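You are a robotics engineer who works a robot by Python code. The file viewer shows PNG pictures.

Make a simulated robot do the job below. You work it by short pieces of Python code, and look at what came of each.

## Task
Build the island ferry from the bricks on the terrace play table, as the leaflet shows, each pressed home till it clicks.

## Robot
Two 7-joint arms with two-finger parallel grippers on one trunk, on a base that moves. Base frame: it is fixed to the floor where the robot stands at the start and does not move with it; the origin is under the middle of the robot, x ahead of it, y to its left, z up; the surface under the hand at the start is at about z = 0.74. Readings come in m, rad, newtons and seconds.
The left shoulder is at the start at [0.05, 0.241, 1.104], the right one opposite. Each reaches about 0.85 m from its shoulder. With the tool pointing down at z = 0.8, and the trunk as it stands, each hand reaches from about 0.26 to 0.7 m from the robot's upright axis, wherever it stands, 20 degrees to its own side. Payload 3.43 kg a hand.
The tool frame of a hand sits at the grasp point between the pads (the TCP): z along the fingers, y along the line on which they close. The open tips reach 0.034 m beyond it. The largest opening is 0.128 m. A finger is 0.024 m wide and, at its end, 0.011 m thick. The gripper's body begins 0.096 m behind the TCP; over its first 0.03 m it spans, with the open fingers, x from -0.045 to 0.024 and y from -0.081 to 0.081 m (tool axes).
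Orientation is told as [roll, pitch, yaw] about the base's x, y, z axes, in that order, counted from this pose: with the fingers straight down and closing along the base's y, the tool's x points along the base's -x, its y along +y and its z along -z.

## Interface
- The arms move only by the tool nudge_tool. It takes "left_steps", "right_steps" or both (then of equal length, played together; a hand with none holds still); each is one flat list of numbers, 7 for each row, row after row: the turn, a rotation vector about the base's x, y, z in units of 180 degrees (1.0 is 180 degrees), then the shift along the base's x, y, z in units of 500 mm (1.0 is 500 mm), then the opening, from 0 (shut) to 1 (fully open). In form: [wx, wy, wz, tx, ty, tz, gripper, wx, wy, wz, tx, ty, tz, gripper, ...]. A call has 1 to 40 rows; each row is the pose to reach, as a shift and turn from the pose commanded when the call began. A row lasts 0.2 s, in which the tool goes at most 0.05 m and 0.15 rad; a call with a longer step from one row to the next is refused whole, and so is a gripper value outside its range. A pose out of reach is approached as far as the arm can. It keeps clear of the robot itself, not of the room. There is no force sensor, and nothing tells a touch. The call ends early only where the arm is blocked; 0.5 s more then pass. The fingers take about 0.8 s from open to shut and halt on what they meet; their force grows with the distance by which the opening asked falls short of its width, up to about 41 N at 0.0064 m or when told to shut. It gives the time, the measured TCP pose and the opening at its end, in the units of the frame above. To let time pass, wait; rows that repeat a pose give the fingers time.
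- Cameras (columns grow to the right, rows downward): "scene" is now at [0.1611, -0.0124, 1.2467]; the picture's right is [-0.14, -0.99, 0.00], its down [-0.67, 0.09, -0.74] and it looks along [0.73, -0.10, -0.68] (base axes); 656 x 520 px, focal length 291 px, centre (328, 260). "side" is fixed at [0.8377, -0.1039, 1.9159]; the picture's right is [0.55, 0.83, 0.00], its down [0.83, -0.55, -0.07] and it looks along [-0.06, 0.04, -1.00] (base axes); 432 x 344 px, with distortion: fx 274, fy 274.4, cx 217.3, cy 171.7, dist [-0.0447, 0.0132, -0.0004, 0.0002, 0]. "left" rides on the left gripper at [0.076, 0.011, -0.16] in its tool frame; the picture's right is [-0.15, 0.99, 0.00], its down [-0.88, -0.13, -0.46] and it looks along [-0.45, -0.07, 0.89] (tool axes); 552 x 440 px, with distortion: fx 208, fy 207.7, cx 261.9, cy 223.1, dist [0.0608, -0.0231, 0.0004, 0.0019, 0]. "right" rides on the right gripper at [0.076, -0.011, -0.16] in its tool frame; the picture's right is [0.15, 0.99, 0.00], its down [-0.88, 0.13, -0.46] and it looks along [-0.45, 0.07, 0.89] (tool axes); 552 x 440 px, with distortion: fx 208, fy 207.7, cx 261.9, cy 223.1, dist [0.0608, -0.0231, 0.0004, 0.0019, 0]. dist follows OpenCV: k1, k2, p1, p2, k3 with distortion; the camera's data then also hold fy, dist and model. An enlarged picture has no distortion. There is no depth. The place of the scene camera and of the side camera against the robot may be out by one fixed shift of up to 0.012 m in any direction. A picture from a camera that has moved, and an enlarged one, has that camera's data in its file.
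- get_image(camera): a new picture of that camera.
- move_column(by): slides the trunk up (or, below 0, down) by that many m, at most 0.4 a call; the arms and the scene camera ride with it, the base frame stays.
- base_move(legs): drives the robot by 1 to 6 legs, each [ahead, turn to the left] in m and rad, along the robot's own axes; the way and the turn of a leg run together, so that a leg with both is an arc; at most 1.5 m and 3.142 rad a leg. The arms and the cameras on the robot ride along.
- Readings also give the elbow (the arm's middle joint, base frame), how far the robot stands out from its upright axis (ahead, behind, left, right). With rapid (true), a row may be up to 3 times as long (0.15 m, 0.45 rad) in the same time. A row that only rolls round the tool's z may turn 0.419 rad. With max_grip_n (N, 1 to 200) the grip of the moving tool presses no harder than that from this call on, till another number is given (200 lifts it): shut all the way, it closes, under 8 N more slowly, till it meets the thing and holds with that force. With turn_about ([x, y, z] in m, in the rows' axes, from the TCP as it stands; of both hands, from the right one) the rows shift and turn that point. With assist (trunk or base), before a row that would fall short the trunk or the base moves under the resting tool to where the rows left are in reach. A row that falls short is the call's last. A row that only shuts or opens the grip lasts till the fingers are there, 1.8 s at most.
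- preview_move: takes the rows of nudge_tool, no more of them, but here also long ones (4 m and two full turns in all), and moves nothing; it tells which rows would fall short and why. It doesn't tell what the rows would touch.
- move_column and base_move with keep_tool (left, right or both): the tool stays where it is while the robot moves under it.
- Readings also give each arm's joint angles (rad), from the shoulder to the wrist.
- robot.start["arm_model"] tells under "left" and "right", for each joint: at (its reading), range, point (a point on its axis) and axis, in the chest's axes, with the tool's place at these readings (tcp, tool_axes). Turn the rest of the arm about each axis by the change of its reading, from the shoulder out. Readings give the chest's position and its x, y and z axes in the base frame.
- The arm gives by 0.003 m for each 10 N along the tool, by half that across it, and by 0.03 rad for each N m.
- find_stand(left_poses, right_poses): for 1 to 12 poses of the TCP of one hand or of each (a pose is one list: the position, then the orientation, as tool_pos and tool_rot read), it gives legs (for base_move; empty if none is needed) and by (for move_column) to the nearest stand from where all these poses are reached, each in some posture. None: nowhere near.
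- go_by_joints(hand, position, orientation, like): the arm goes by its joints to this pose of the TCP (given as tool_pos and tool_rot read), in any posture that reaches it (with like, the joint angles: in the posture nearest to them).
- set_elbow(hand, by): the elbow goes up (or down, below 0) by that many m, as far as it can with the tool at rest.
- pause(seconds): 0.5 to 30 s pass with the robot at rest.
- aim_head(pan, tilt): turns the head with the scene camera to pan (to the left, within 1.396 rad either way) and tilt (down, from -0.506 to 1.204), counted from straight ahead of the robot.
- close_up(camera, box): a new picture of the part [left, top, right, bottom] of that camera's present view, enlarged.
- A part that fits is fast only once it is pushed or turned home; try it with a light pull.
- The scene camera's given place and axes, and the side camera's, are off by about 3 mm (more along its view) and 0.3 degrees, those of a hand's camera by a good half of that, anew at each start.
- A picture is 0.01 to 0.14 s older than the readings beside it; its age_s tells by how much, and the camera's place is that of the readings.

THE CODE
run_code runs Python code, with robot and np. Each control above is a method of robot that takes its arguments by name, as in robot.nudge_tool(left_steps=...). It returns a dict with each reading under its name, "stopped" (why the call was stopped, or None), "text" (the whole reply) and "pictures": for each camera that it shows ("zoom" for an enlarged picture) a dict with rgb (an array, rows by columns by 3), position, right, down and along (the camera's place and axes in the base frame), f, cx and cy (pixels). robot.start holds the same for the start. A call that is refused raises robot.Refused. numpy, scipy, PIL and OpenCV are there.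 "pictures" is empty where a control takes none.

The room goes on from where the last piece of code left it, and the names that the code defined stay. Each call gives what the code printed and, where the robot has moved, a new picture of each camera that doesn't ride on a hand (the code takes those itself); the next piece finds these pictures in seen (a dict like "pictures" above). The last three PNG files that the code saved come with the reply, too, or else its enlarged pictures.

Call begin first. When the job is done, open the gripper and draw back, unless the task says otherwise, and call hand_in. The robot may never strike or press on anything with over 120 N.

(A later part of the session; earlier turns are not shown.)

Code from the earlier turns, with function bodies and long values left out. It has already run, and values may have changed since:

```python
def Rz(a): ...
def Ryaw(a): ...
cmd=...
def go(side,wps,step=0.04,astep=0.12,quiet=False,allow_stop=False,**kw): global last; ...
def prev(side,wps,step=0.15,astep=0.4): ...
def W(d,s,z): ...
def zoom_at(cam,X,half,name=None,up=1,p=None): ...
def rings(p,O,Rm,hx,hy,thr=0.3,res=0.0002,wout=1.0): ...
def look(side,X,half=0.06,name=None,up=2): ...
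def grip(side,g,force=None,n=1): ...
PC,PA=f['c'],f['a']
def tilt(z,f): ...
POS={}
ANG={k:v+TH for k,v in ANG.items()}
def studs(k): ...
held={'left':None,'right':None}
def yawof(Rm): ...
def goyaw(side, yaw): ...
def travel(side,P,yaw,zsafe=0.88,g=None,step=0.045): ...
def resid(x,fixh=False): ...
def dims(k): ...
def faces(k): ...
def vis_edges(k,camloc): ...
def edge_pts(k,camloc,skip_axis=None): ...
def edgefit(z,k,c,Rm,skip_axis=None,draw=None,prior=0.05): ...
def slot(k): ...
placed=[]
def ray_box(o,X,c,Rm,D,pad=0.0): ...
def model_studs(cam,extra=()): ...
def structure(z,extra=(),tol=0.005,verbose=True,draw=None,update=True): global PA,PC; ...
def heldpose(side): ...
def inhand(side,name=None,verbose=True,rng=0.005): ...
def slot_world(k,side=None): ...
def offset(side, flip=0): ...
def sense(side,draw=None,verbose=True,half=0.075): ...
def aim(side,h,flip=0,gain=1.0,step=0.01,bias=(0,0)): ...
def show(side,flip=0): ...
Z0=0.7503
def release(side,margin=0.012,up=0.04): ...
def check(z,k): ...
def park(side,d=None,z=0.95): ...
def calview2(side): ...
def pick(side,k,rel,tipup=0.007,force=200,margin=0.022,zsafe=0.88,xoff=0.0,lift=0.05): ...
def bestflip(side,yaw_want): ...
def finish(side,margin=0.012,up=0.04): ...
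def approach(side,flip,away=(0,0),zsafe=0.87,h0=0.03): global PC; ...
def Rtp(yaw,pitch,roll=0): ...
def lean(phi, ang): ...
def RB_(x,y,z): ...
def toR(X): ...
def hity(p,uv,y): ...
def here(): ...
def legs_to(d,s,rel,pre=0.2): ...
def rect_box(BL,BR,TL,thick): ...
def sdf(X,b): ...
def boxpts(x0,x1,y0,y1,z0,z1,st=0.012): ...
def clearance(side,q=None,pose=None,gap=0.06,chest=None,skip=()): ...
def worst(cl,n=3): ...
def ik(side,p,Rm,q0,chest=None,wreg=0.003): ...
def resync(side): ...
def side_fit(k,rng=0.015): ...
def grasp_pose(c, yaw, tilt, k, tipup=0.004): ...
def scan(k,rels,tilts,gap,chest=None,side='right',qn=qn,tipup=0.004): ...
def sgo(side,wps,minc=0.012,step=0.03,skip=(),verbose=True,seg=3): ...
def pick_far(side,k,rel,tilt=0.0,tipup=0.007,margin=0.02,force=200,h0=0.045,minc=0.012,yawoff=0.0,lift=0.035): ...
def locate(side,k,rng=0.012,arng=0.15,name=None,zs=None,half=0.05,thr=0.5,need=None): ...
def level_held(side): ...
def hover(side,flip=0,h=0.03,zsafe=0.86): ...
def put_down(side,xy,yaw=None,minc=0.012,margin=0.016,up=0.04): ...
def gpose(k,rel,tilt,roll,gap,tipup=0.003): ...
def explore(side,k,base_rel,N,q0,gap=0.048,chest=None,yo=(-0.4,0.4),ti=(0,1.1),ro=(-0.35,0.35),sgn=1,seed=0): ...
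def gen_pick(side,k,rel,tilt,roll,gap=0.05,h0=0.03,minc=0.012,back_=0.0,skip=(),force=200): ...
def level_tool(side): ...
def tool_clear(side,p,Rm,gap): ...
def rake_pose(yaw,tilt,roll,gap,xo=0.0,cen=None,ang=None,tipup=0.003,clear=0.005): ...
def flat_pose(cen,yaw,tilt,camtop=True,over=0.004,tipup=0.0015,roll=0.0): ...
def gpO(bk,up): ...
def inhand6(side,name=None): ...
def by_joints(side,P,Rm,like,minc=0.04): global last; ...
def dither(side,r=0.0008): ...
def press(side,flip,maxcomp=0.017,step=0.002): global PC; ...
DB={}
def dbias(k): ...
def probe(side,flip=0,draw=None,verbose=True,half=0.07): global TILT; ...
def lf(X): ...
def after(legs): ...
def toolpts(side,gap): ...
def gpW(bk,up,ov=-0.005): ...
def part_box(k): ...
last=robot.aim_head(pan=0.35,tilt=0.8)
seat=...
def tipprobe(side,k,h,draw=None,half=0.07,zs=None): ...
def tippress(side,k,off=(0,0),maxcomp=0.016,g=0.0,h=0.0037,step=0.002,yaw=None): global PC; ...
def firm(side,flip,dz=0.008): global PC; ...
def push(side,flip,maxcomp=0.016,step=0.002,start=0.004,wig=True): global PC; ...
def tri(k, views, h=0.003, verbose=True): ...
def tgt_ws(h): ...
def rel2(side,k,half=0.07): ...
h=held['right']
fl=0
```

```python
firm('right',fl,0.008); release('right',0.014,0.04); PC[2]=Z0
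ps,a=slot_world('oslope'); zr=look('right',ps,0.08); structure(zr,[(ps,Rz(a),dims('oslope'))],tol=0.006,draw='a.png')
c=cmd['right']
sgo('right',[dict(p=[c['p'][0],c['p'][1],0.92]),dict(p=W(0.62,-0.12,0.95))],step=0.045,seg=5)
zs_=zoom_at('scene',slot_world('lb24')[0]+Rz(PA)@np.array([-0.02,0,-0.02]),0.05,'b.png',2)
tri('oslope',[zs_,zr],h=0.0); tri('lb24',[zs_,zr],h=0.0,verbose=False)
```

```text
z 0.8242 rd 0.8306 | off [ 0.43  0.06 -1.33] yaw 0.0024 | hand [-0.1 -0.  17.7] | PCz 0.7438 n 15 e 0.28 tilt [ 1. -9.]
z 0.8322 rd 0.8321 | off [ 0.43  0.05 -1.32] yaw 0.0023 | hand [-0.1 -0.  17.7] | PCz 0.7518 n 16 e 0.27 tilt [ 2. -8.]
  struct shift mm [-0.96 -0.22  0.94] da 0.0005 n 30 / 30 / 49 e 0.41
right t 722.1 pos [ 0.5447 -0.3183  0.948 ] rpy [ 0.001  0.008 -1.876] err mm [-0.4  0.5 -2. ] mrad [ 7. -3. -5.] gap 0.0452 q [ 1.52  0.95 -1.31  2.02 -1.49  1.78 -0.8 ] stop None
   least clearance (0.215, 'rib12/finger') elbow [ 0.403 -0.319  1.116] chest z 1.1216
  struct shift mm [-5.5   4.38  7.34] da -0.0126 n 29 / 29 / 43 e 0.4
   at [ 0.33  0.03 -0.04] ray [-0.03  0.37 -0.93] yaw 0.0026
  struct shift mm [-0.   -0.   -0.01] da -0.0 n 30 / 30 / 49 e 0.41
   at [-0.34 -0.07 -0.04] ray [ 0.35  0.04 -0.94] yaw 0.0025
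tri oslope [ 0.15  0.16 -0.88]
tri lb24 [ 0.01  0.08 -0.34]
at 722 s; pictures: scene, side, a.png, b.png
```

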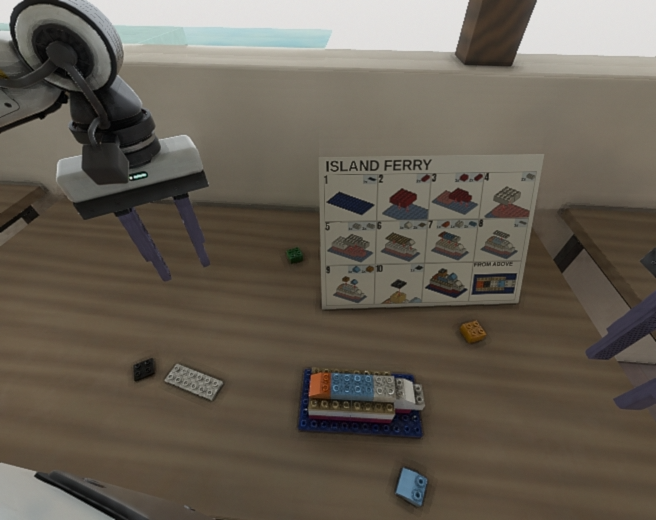

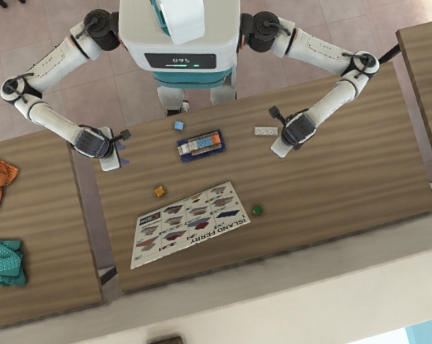

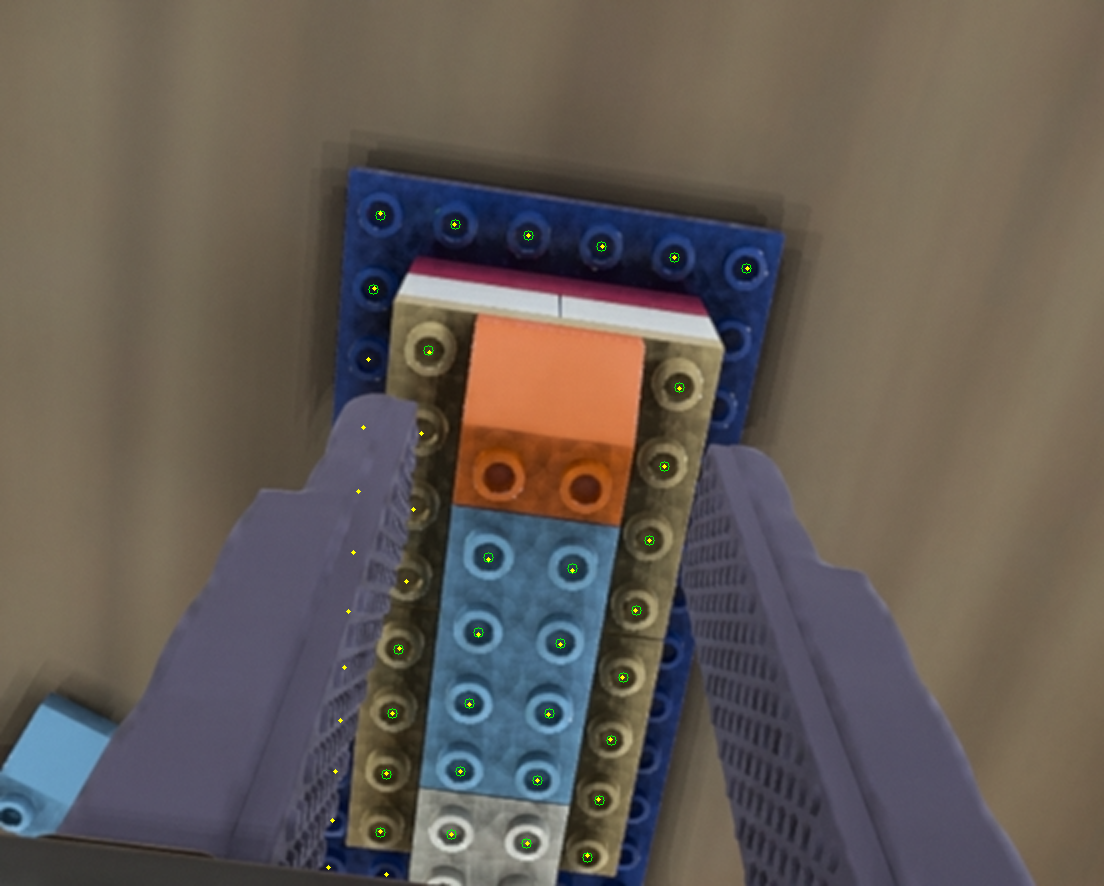

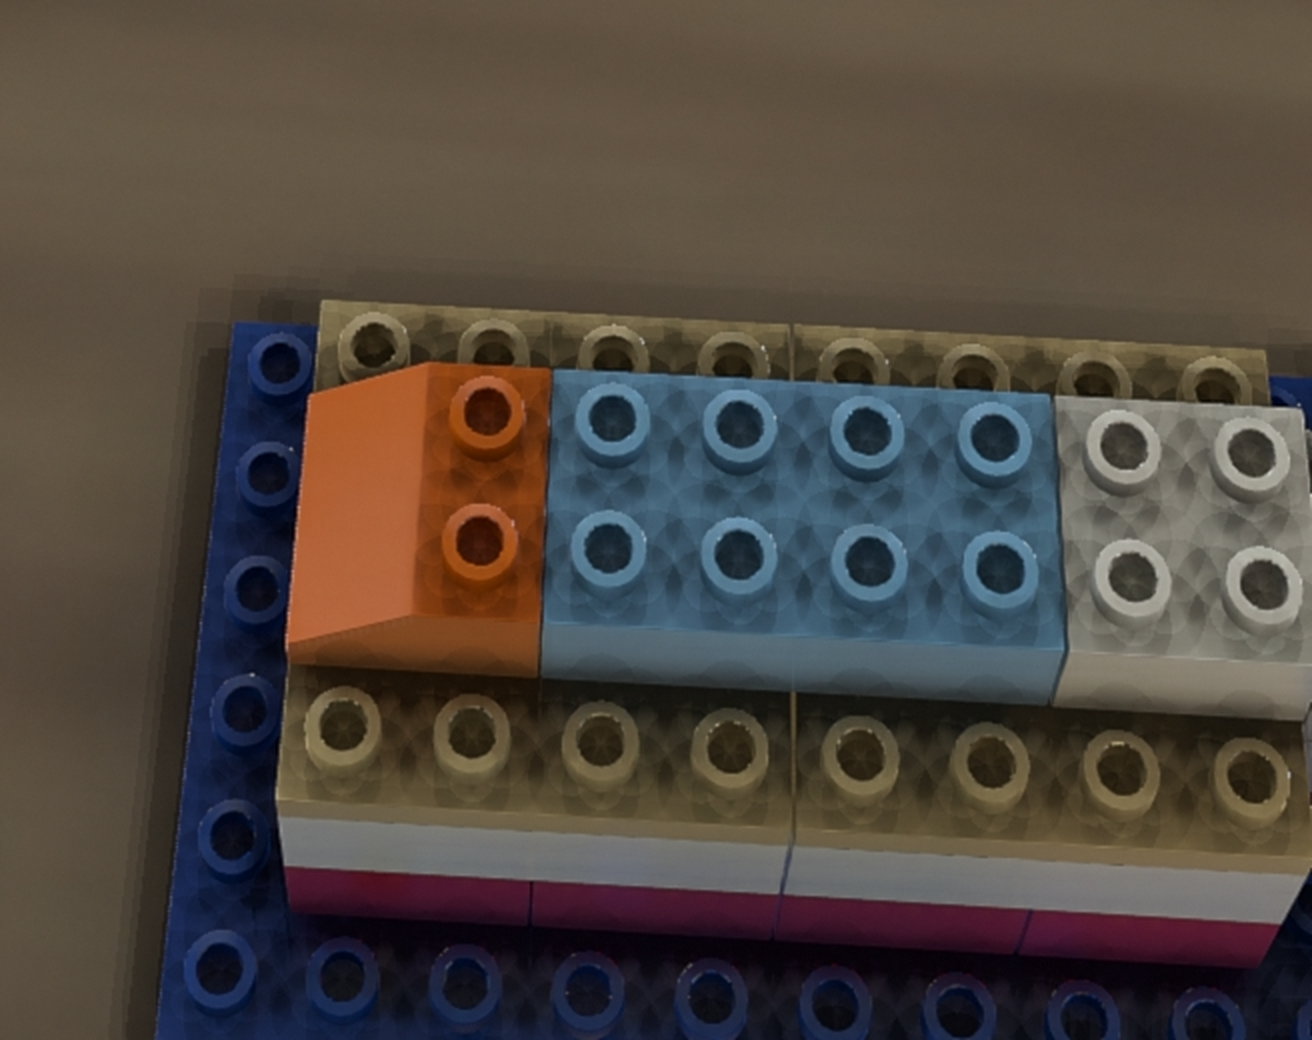

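```python
placed.append('oslope'); PC[2]=Z0
for k in ['wplate','black']:
    print(k); r=prev('left',[dict(p=POS[k]+[0,0,0.12],R=Ryaw(ANG[k])),dict(p=POS[k]+[0,0,0.024])]); print(r if isinstance(r,str) else '')
```

```text
wplate
every row is in reach

black
every row is in reach
at 722 s; pictures: scene, side
```

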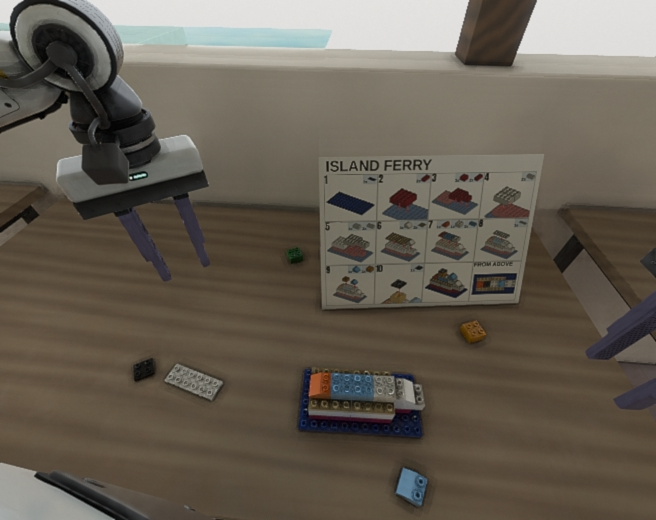

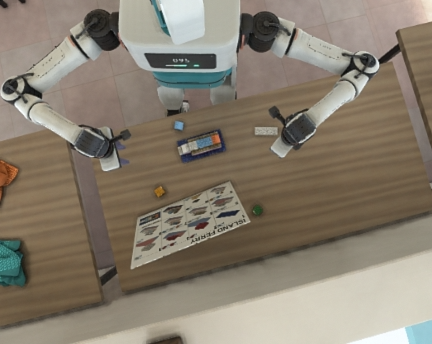

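```python
print([j['range'] for j in robot.start['arm_model']['left']['joints']] if 'joints' in robot.start['arm_model']['left'] else robot.start['arm_model']['left'].keys())
go('left',[dict(p=POS['wplate']+[0,0,0.14],R=Ryaw(ANG['wplate']),g=0.42),dict(p=POS['wplate']+[0,0,0.075])],step=0.04)
print(last['chest position'])
z,f=locate('left','wplate',name='a.png',half=0.08)
```

```text
dict_keys(['at', 'range', 'point', 'axis', 'slides', 'tcp', 'tool_axes'])
left t 724.3 pos [0.741  0.2147 0.8235] rpy [ 0.001 -0.008  0.981] err mm [-4.1 -0.2 -2.2] mrad [ 7. -4. -1.] gap 0.0534 q [ 1.09  1.54 -1.37  2.49 -1.82  1.42 -0.58] stop None
[0.3449, 0.101, 1.1216]
  found [0.7489 0.2097 0.7518] ds [0.637  0.4462] a 0.9757 n 12 / 12 rms px 0.08 minsc 0.78
at 724 s; pictures: scene, side, a.png
```

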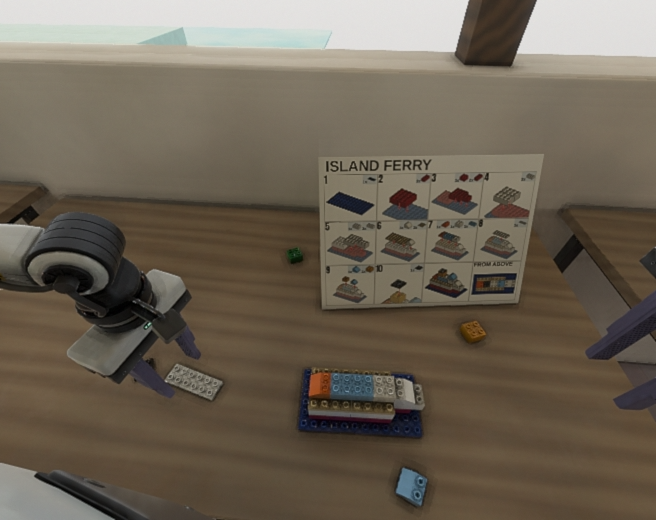

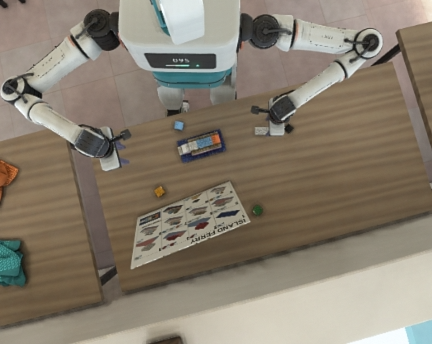

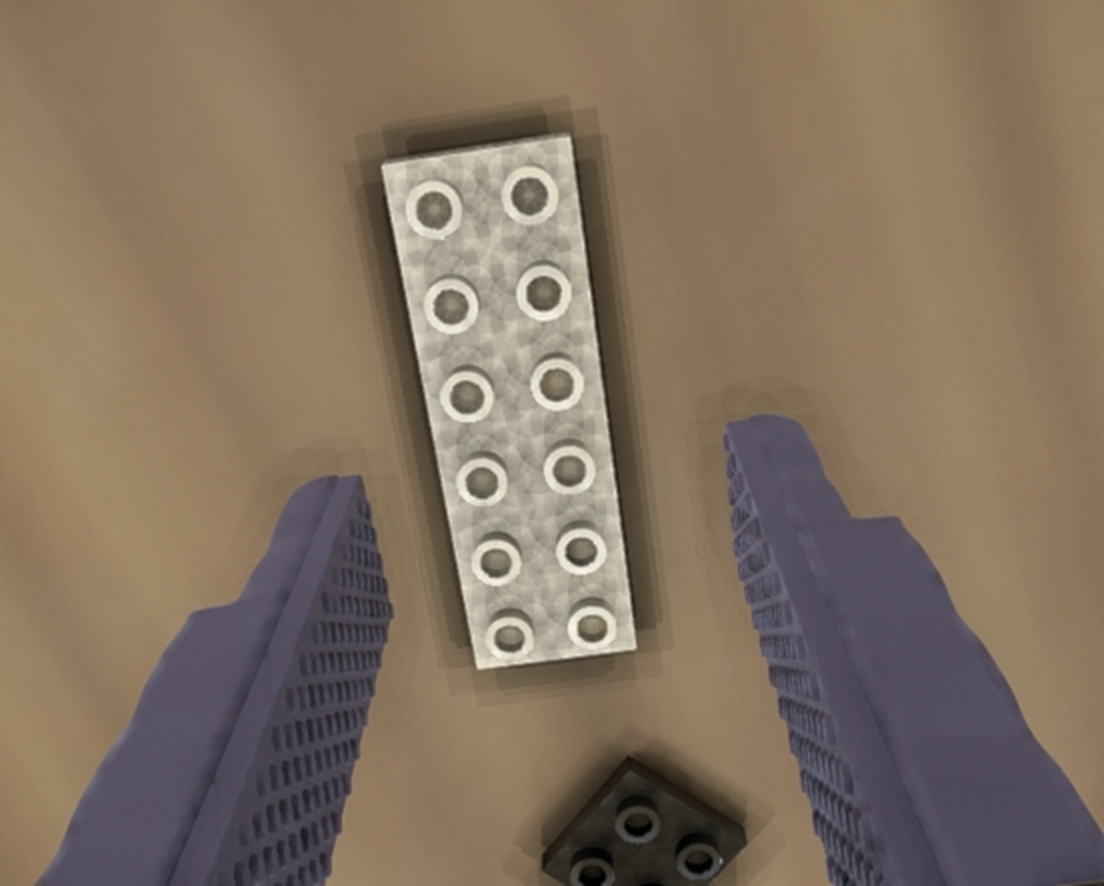

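```python
print(robot.start['arm_model']['left']['range'])
pick('left','wplate',0.0,tipup=0.0012,margin=0.02,zsafe=0.81,lift=0.045)
```

```text
[[-1.15192, 2.96706], [-0.40143, 2.56563], [-2.56563, 2.56563], [0.03491, 2.51327], [-2.86234, 2.86234], [-2.00713, 2.00713], [-3.00197, 3.00197]]
left t 725.3 pos [0.7451 0.21   0.8134] rpy [ 0.001 -0.006  0.973] err mm [-3.8  0.3 -2.3] mrad [ 6. -3. -3.] gap 0.0513 q [ 1.07  1.51 -1.38  2.46 -1.84  1.4  -0.59] stop None
  found [0.7485 0.2095 0.7514] ds [0.6367 0.4458] a 0.9793 n 12 / 12 rms px 0.07 minsc 0.83
  found [0.7473 0.2097 0.7511] ds [0.6355 0.4457] a 0.9836 n 12 / 12 rms px 0.06 minsc 0.81
  found [0.7471 0.2102 0.7508] ds [0.6352 0.446 ] a 0.9788 n 12 / 12 rms px 0.07 minsc 0.83
  found [0.747  0.2102 0.7501] ds [0.6351 0.446 ] a 0.9739 n 12 / 12 rms px 0.08 minsc 0.82
  found [0.7469 0.2103 0.7504] ds [0.6349 0.446 ] a 0.9786 n 12 / 12 rms px 0.07 minsc 0.82
  in hand mm [ 0.67  0.32 23.14] ring [ 0.04  0.21 24.93] a 0.0034 0.0047 n 10 tilt(tool x,y) [-0.019  0.007] fit 0.34 0.66
gap 0.0305
left t 729.9 pos [0.7452 0.2115 0.8192] rpy [-0.001 -0.005  0.97 ] err mm [-1.9  1.3 -1.1] mrad [ 4. -4. -4.] gap 0.0305 q [ 1.06  1.52 -1.35  2.47 -1.82  1.42 -0.59] stop None
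  in hand mm [ 0.43  0.01 23.58] ring [ 0.15 -0.05 24.48] a 0.0004 0.0016 n 11 tilt(tool x,y) [-0.009  0.01 ] fit 0.37 0.58
at 730 s; pictures: scene, side, c.png
```

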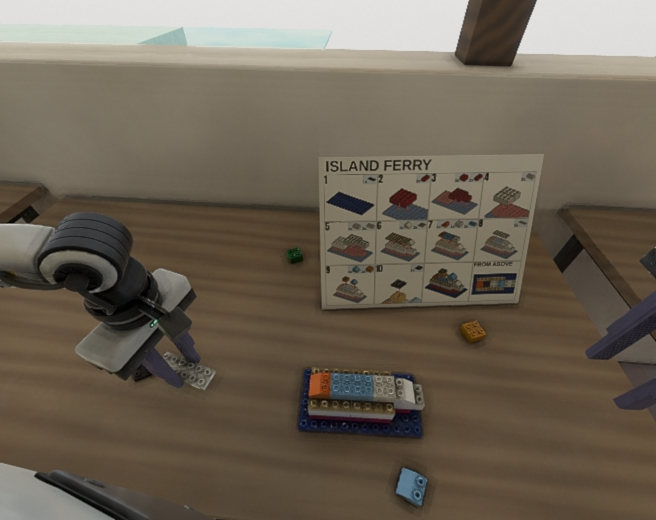

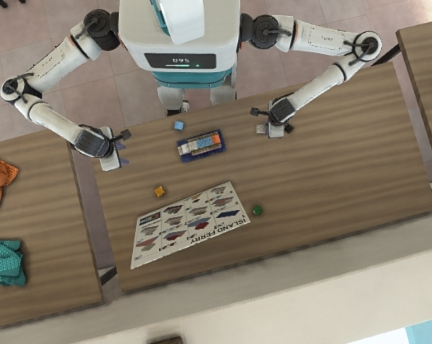

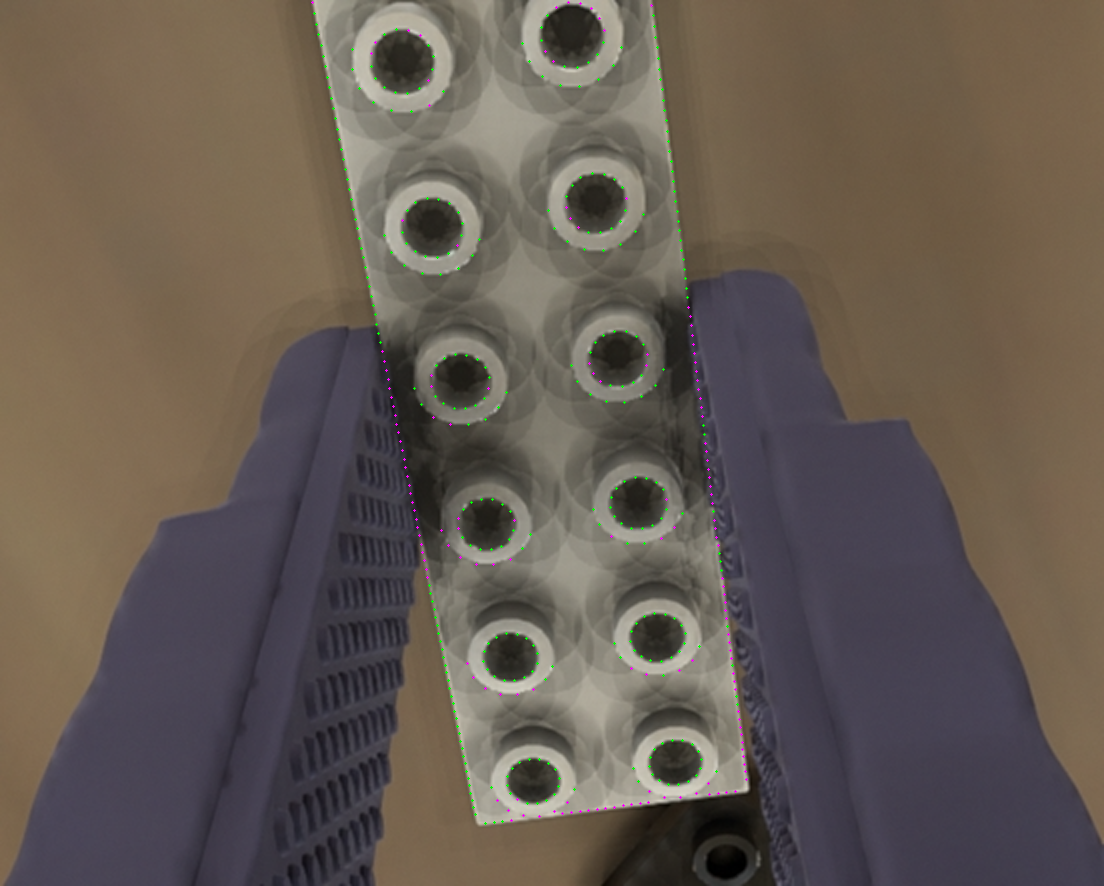

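```python
level_held('left'); DB['wplate']=0.0003; PC[2]=Z0
sgo('left',[dict(p=W(0.68,0.40,0.86)),dict(p=W(0.68,0.32,0.905),R=Ryaw(1.2))],step=0.04,seg=5)
fl=bestflip('left',PA+np.pi); print(fl)
probe.__defaults__=(0,None,True,0.09)
approach('left',fl,away=(0.6,0),zsafe=0.90)
```

```text
left t 731.4 pos [0.7458 0.0748 0.9041] rpy [ 0.    -0.004  1.202] err mm [-1.8 -1.6 -0.9] mrad [ 4. -1.  2.] gap 0.0305 q [ 1.38  0.96 -1.3   2.26 -1.58  1.74 -0.05] stop None
   least clearance (0.162, 'leaflet/finger') elbow [0.654 0.611 1.094] chest z 1.1237
3.141592653589793
left t 732.9 pos [ 0.643  -0.0577  0.8721] rpy [ 0.    -0.004  1.275] err mm [-2.2  0.4 -2.2] mrad [ 4. -1.  2.] gap 0.0305 q [ 1.43  0.38 -1.46  2.05 -1.66  1.68  0.4 ] stop None
z 0.8743 rd 0.8721 | off [ 0.59 -0.68 27.96] yaw 0.0078 | hand [ 0.5 -0.1 24.1] | PCz 0.7518 n 9 e 0.19 tilt [ 1. -0.]
z 0.8733 rd 0.8720 | off [-0.33  0.63 27.02] yaw -0.0025 | hand [ 0.5 -0.1 24. ] | PCz 0.7519 n 7 e 0.20 tilt [-3.  2.]
z 0.8723 rd 0.8715 | off [-0.37 -0.29 25.7 ] yaw -0.0013 | hand [ 0.5 -0.  24. ] | PCz 0.7522 n 7 e 0.17 tilt [-2.  2.]
z 0.8556 rd 0.8543 | off [ 0.03 -1.13  9.79] yaw -0.0002 | hand [ 0.5 -0.  24. ] | PCz 0.7514 n 10 e 0.28 tilt [-4.  1.]
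z 0.8526 rd 0.8520 | off [0.9  0.19 6.64] yaw -0.0009 | hand [ 0.5 -0.  24. ] | PCz 0.7516 n 8 e 0.21 tilt [-2.  1.]
z 0.8522 rd 0.8517 | off [0.05 0.06 6.78] yaw -0.0010 | hand [ 0.5 -0.  24. ] | PCz 0.7510 n 9 e 0.21 tilt [-3.  1.]
at 736 s; pictures: scene, side, a.png
```

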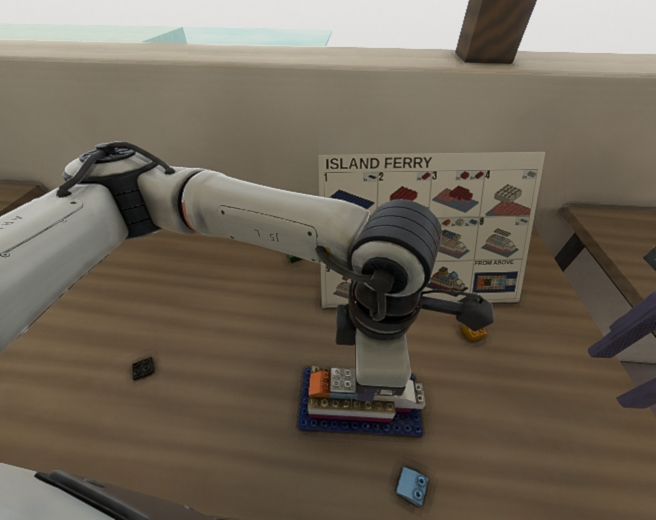

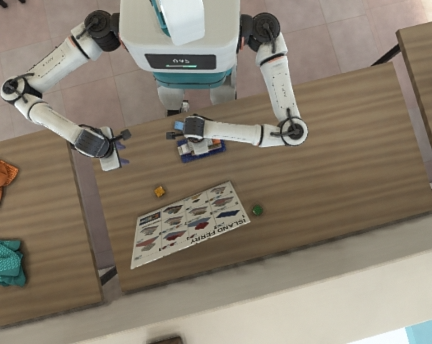

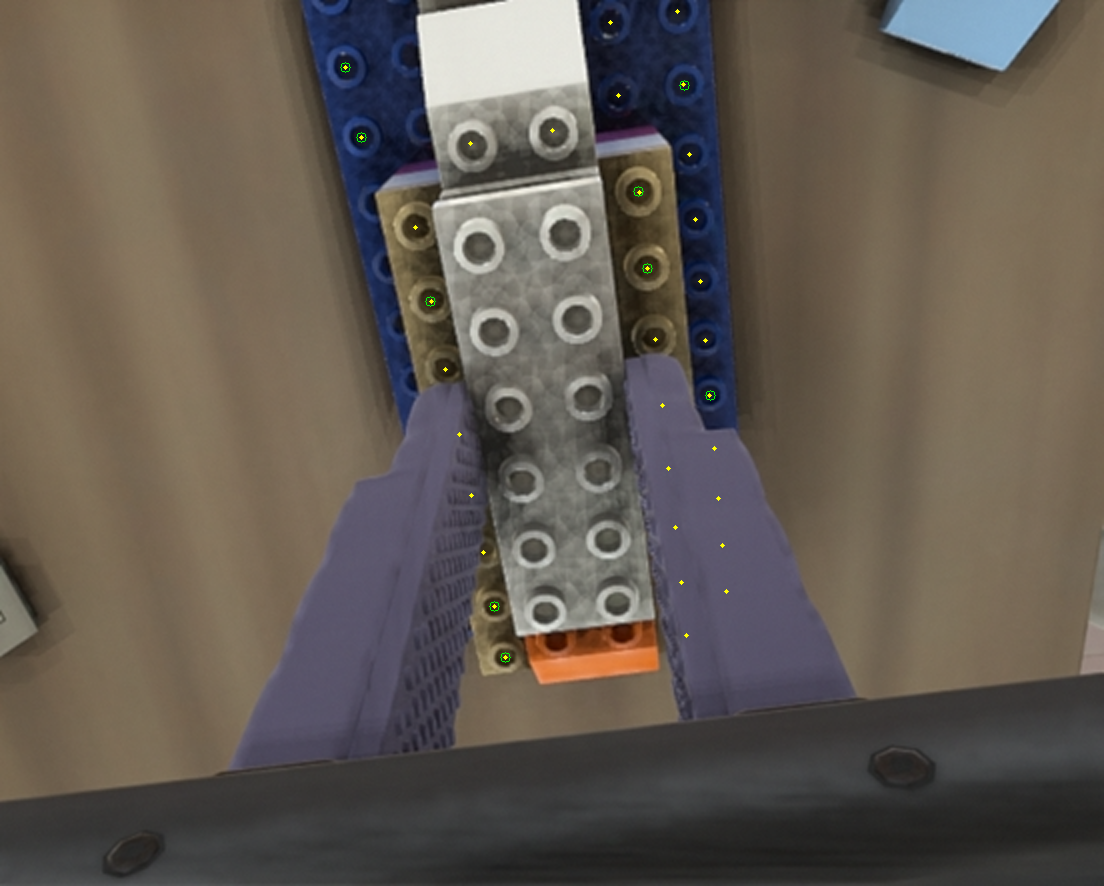

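```python
_studs0=studs
def studs(k):
    L=_studs0(k).copy()
    if 'slope' in k: L[:,0]-=0.00035
    return L
_rings0=rings
def rings(*a,**kw):
    if kw.get('thr')==0.6: kw['thr']=0.52
    return _rings0(*a,**kw)
d,da,_=probe('left',fl,draw='a.png')
ck=press('left',fl,maxcomp=0.005)
```

```text
z 0.8522 rd 0.8517 | off [0.05 0.15 6.68] yaw -0.0011 | hand [ 0.5 -0.  24. ] | PCz 0.7511 n 17 e 0.25 tilt [-2. -2.]
z 0.8487 rd 0.8497 | off [0.76 1.09 4.73] yaw -0.0011 | hand [ 0.5 -0.  24. ] | PCz 0.7496 n 17 e 0.23 tilt [ 1. -1.]
  off centre: correcting
z 0.8499 rd 0.8497 | off [0.83 1.12 4.67] yaw -0.0004 | hand [ 0.5 -0.  24. ] | PCz 0.7509 n 16 e 0.19 tilt [ 1. -0.]
  off centre: correcting
z 0.8499 rd 0.8507 | off [-0.73 -0.57  4.53] yaw -0.0002 | hand [ 0.5 -0.  24. ] | PCz 0.7510 n 17 e 0.34 tilt [-2. -4.]
  off centre: correcting
z 0.8499 rd 0.8503 | off [ 0.1  -0.54  4.37] yaw 0.0001 | hand [ 0.5 -0.  24. ] | PCz 0.7512 n 16 e 0.33 tilt [-2. -3.]
z 0.8479 rd 0.8487 | off [-0.1   0.05  3.94] yaw -0.0002 | hand [ 0.5 -0.  24. ] | PCz 0.7496 n 16 e 0.32 tilt [-3. -1.]
z 0.8459 rd 0.8485 | off [-0.1   0.03  3.77] yaw -0.0007 | hand [ 0.5 -0.  24. ] | PCz 0.7478 n 16 e 0.30 tilt [-2. -1.]
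z 0.8439 rd 0.8484 | off [-0.08  0.15  3.71] yaw -0.0001 | hand [ 0.5 -0.  24. ] | PCz 0.7458 n 16 e 0.38 tilt [-7. -1.]
z 0.8456 rd 0.8484 | off [-0.11  0.19  3.58] yaw -0.0003 | hand [ 0.5 -0.1 24. ] | PCz 0.7476 n 17 e 0.39 tilt [-7. -1.]
z 0.8486 rd 0.8484 | off [-0.1   0.16  3.68] yaw -0.0003 | hand [ 0.5 -0.1 24. ] | PCz 0.7505 n 16 e 0.39 tilt [-6. -1.]
clicked False comp mm 5.3
at 740 s; pictures: scene, side, a.png
```

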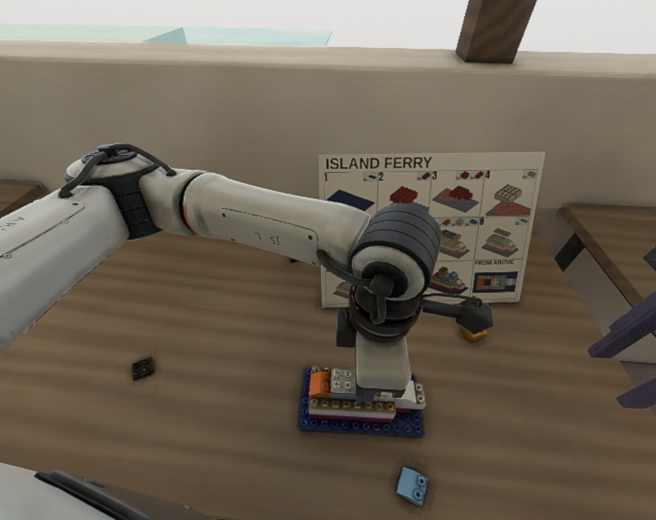

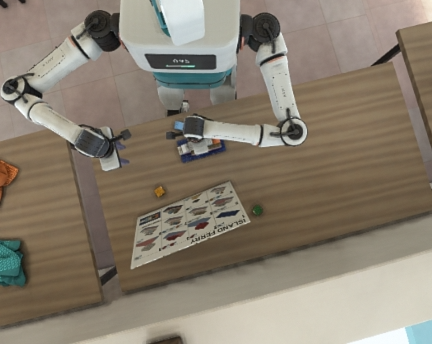

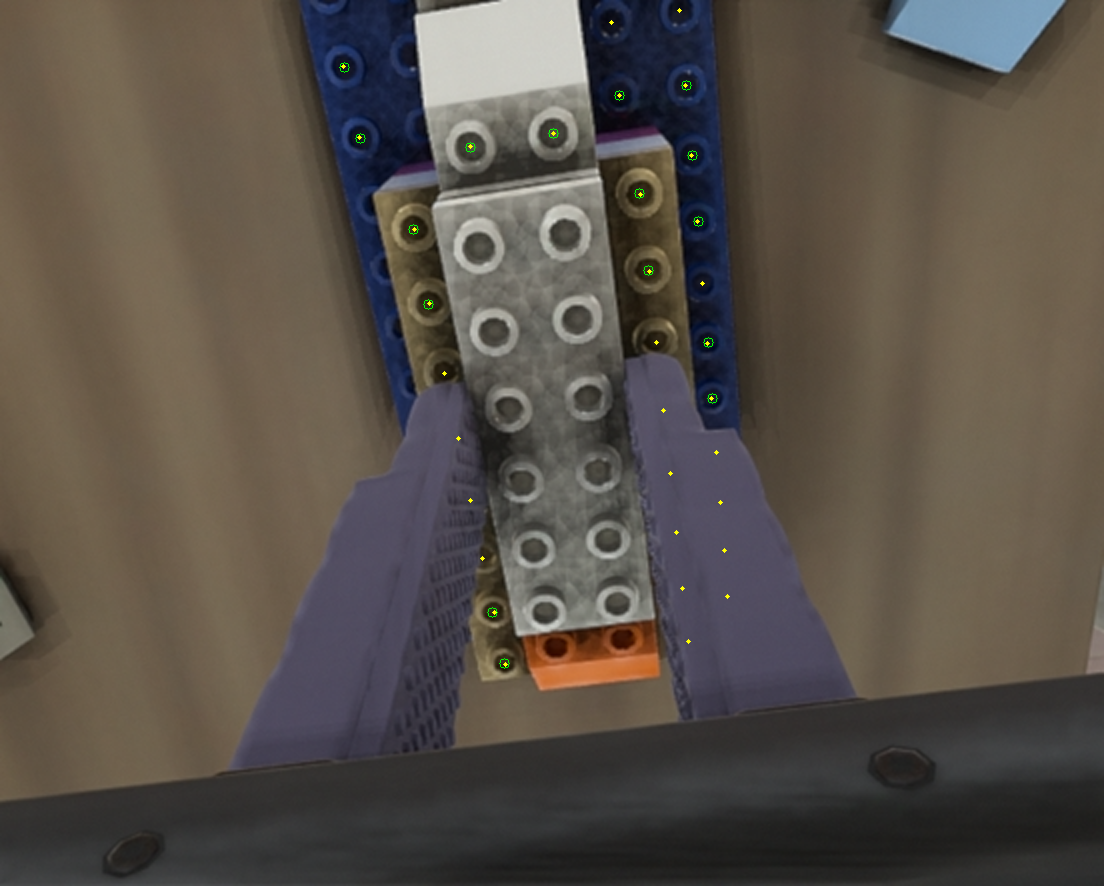

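```python
release('left',0.012,0.02); PC[2]=Z0
seat('left','wplate',half=0.09)
ok=tippress('left','wplate',maxcomp=0.019,h=0.0035,step=0.0025)
grip('left',0.45); seat('left','wplate',draw='b.png',half=0.09)
```

```text
struct shift mm [-0.31 -1.12  1.76] da 0.0005 n 25 / 25 / 41 e 0.33
check wplate [-0.27 -0.19  2.91] yaw -0.0017 n 12
z 0.8687 rd 0.8673 PCz 0.7517 n 29 | tip over seat 11.8 | part [-0.08 -0.26  4.04] n 4
z 0.8608 rd 0.8613 PCz 0.7512 n 27 | tip over seat 4.5 | part [-0.04 -0.29  4.14] n 4
z 0.8583 rd 0.8592 PCz 0.7504 n 27 | tip over seat 2.8 | part [ 0.03 -0.21  4.43] n 4
z 0.8558 rd 0.8591 PCz 0.7480 n 29 | tip over seat 2.7 | part [-0.04 -0.17  3.95] n 4
z 0.8533 rd 0.8590 PCz 0.7456 n 28 | tip over seat 2.6 | part [ 0.03 -0.01  3.75] n 4
z 0.8508 rd 0.8588 PCz 0.7433 n 28 | tip over seat 2.5 | part [ 0.11 -0.11  3.91] n 4
z 0.8483 rd 0.8584 PCz 0.7409 n 28 | tip over seat 2.4 | part [ 0.12 -0.01  3.44] n 4
z 0.8458 rd 0.8550 PCz 0.7407 n 28 | tip over seat 0.1 | part [0.03 0.01 1.13] n 4
comp 10.6 ok True
  struct shift mm [ 0.37 -0.57 -0.57] da 0.0005 n 29 / 29 / 41 e 0.31
check wplate [-0.01 -0.13  0.41] yaw -0.0025 n 12
at 749 s; pictures: scene, side, a.png, b.png
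```

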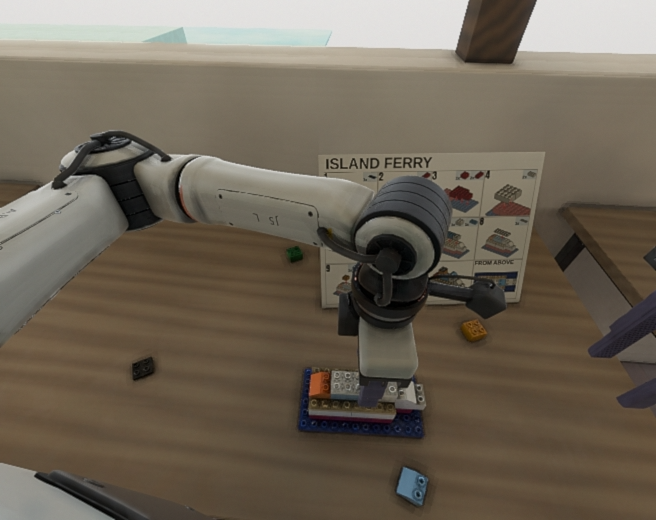

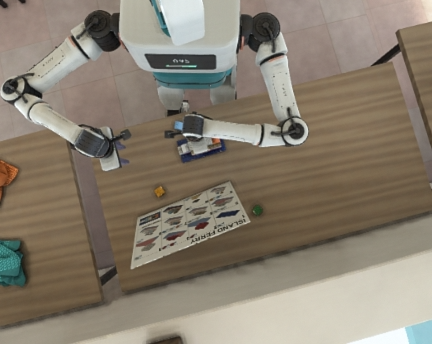

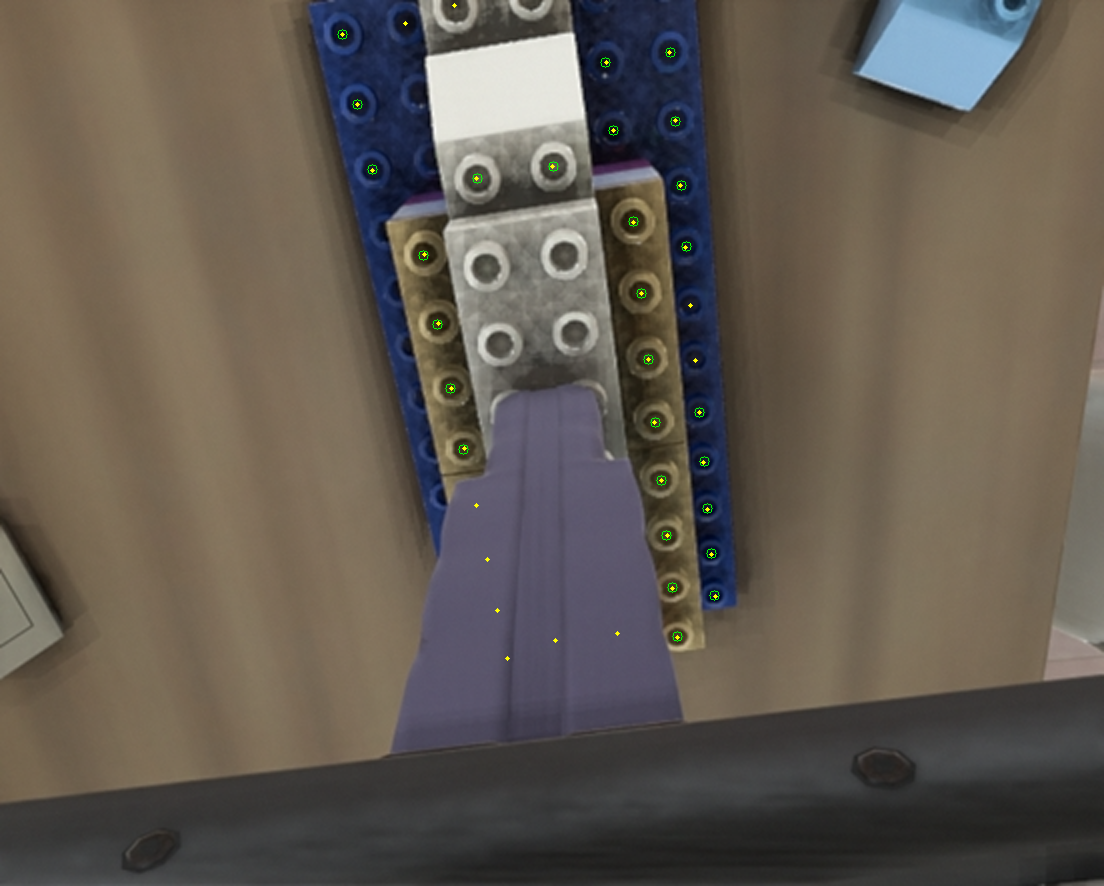

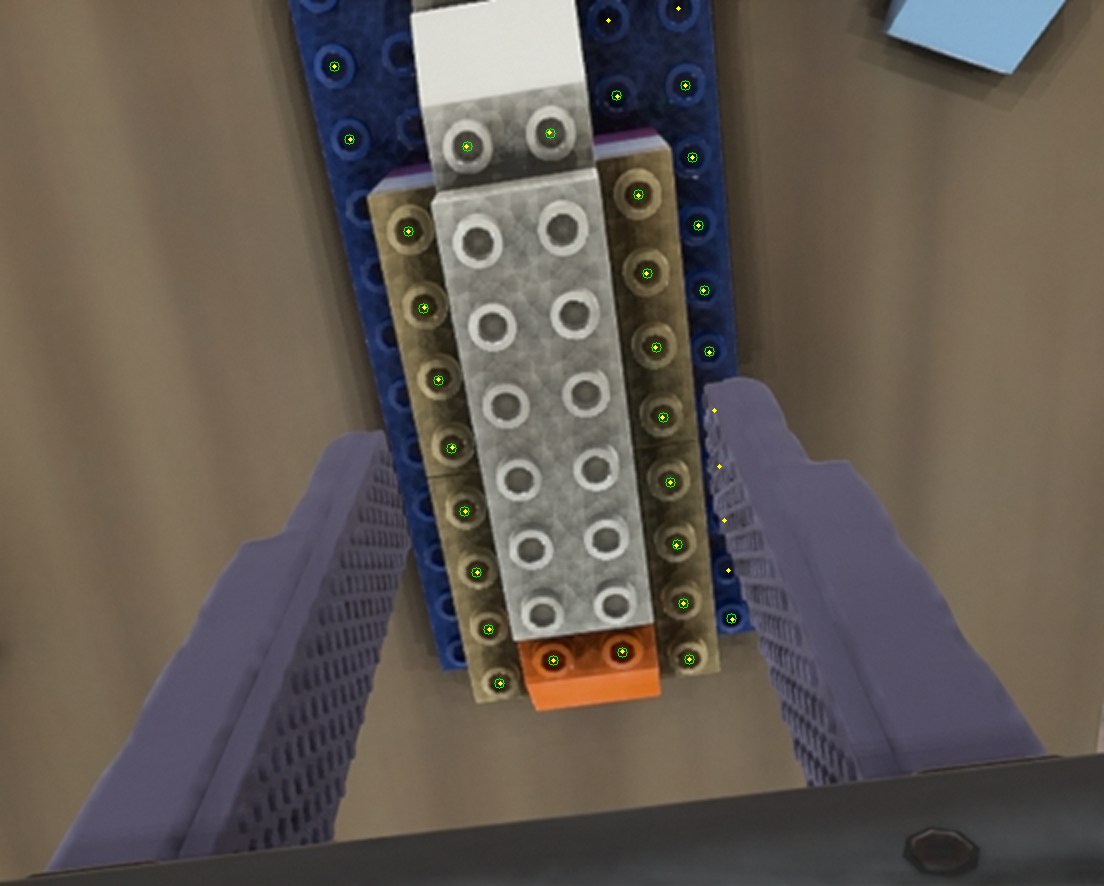

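```python
zl=look('left',slot_world('wplate')[0],0.09); PC[2]=Z0
c=cmd['left']
sgo('left',[dict(p=[c['p'][0],c['p'][1],0.92]),dict(p=W(0.69,0.50,0.95),R=Ryaw(0.4))],step=0.045,seg=5)
zs_=zoom_at('scene',slot_world('wplate')[0]+[0,0,-0.02],0.06,'b.png',2)
tri('wplate',[zs_,zl],h=0.0); placed.append('wplate')
sgo('right',[dict(p=W(0.70,-0.08,0.90),R=Ryaw(ANG['yellow']),g=0.42),dict(p=POS['yellow']+[0,0,0.075])],step=0.045,seg=5)
z,f=locate('right','yellow',name='a.png',half=0.07)
```

```text
left t 752.3 pos [0.8152 0.2425 0.951 ] rpy [ 0.    -0.006  0.402] err mm [-1.6 -0.4  1. ] mrad [ 2. -6.  2.] gap 0.0575 q [ 1.46  1.58 -1.19  2.25 -1.4   1.78 -1.45] stop None
   least clearance (0.179, 'leaflet/finger') elbow [0.502 0.725 1.122] chest z 1.1167
  struct shift mm [-6.35  5.06  7.36] da -0.0104 n 12 / 15 / 31 e 0.32
   at [ 0.21  0.44 -0.59] ray [ 0.09  0.37 -0.92] yaw -0.0029
  struct shift mm [-0.03 -0.02  0.36] da -0.0001 n 28 / 29 / 41 e 0.27
   at [-0.09 -0.14  0.2 ] ray [-0.34  0.05 -0.94] yaw -0.0023
tri wplate [ 0.09 -0.14  0.79]
right t 754.5 pos [ 0.708  -0.3129  0.8362] rpy [-0.003  0.01  -1.553] err mm [-2.9 -0.7 -1.6] mrad [10.  3. -7.] gap 0.0534 q [ 1.41  0.44 -1.46  1.35 -1.71  1.58 -1.3 ] stop None
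   least clearance (0.058, 'rib01/finger') elbow [ 0.521 -0.223  1.073] chest z 1.1167
  found [ 0.7117 -0.3112  0.7659] ds [ 0.7746 -0.0576] a -1.5364 n 4 / 4 rms px 0.07 minsc 0.79
at 754 s; pictures: scene, side, b.png, a.png
```

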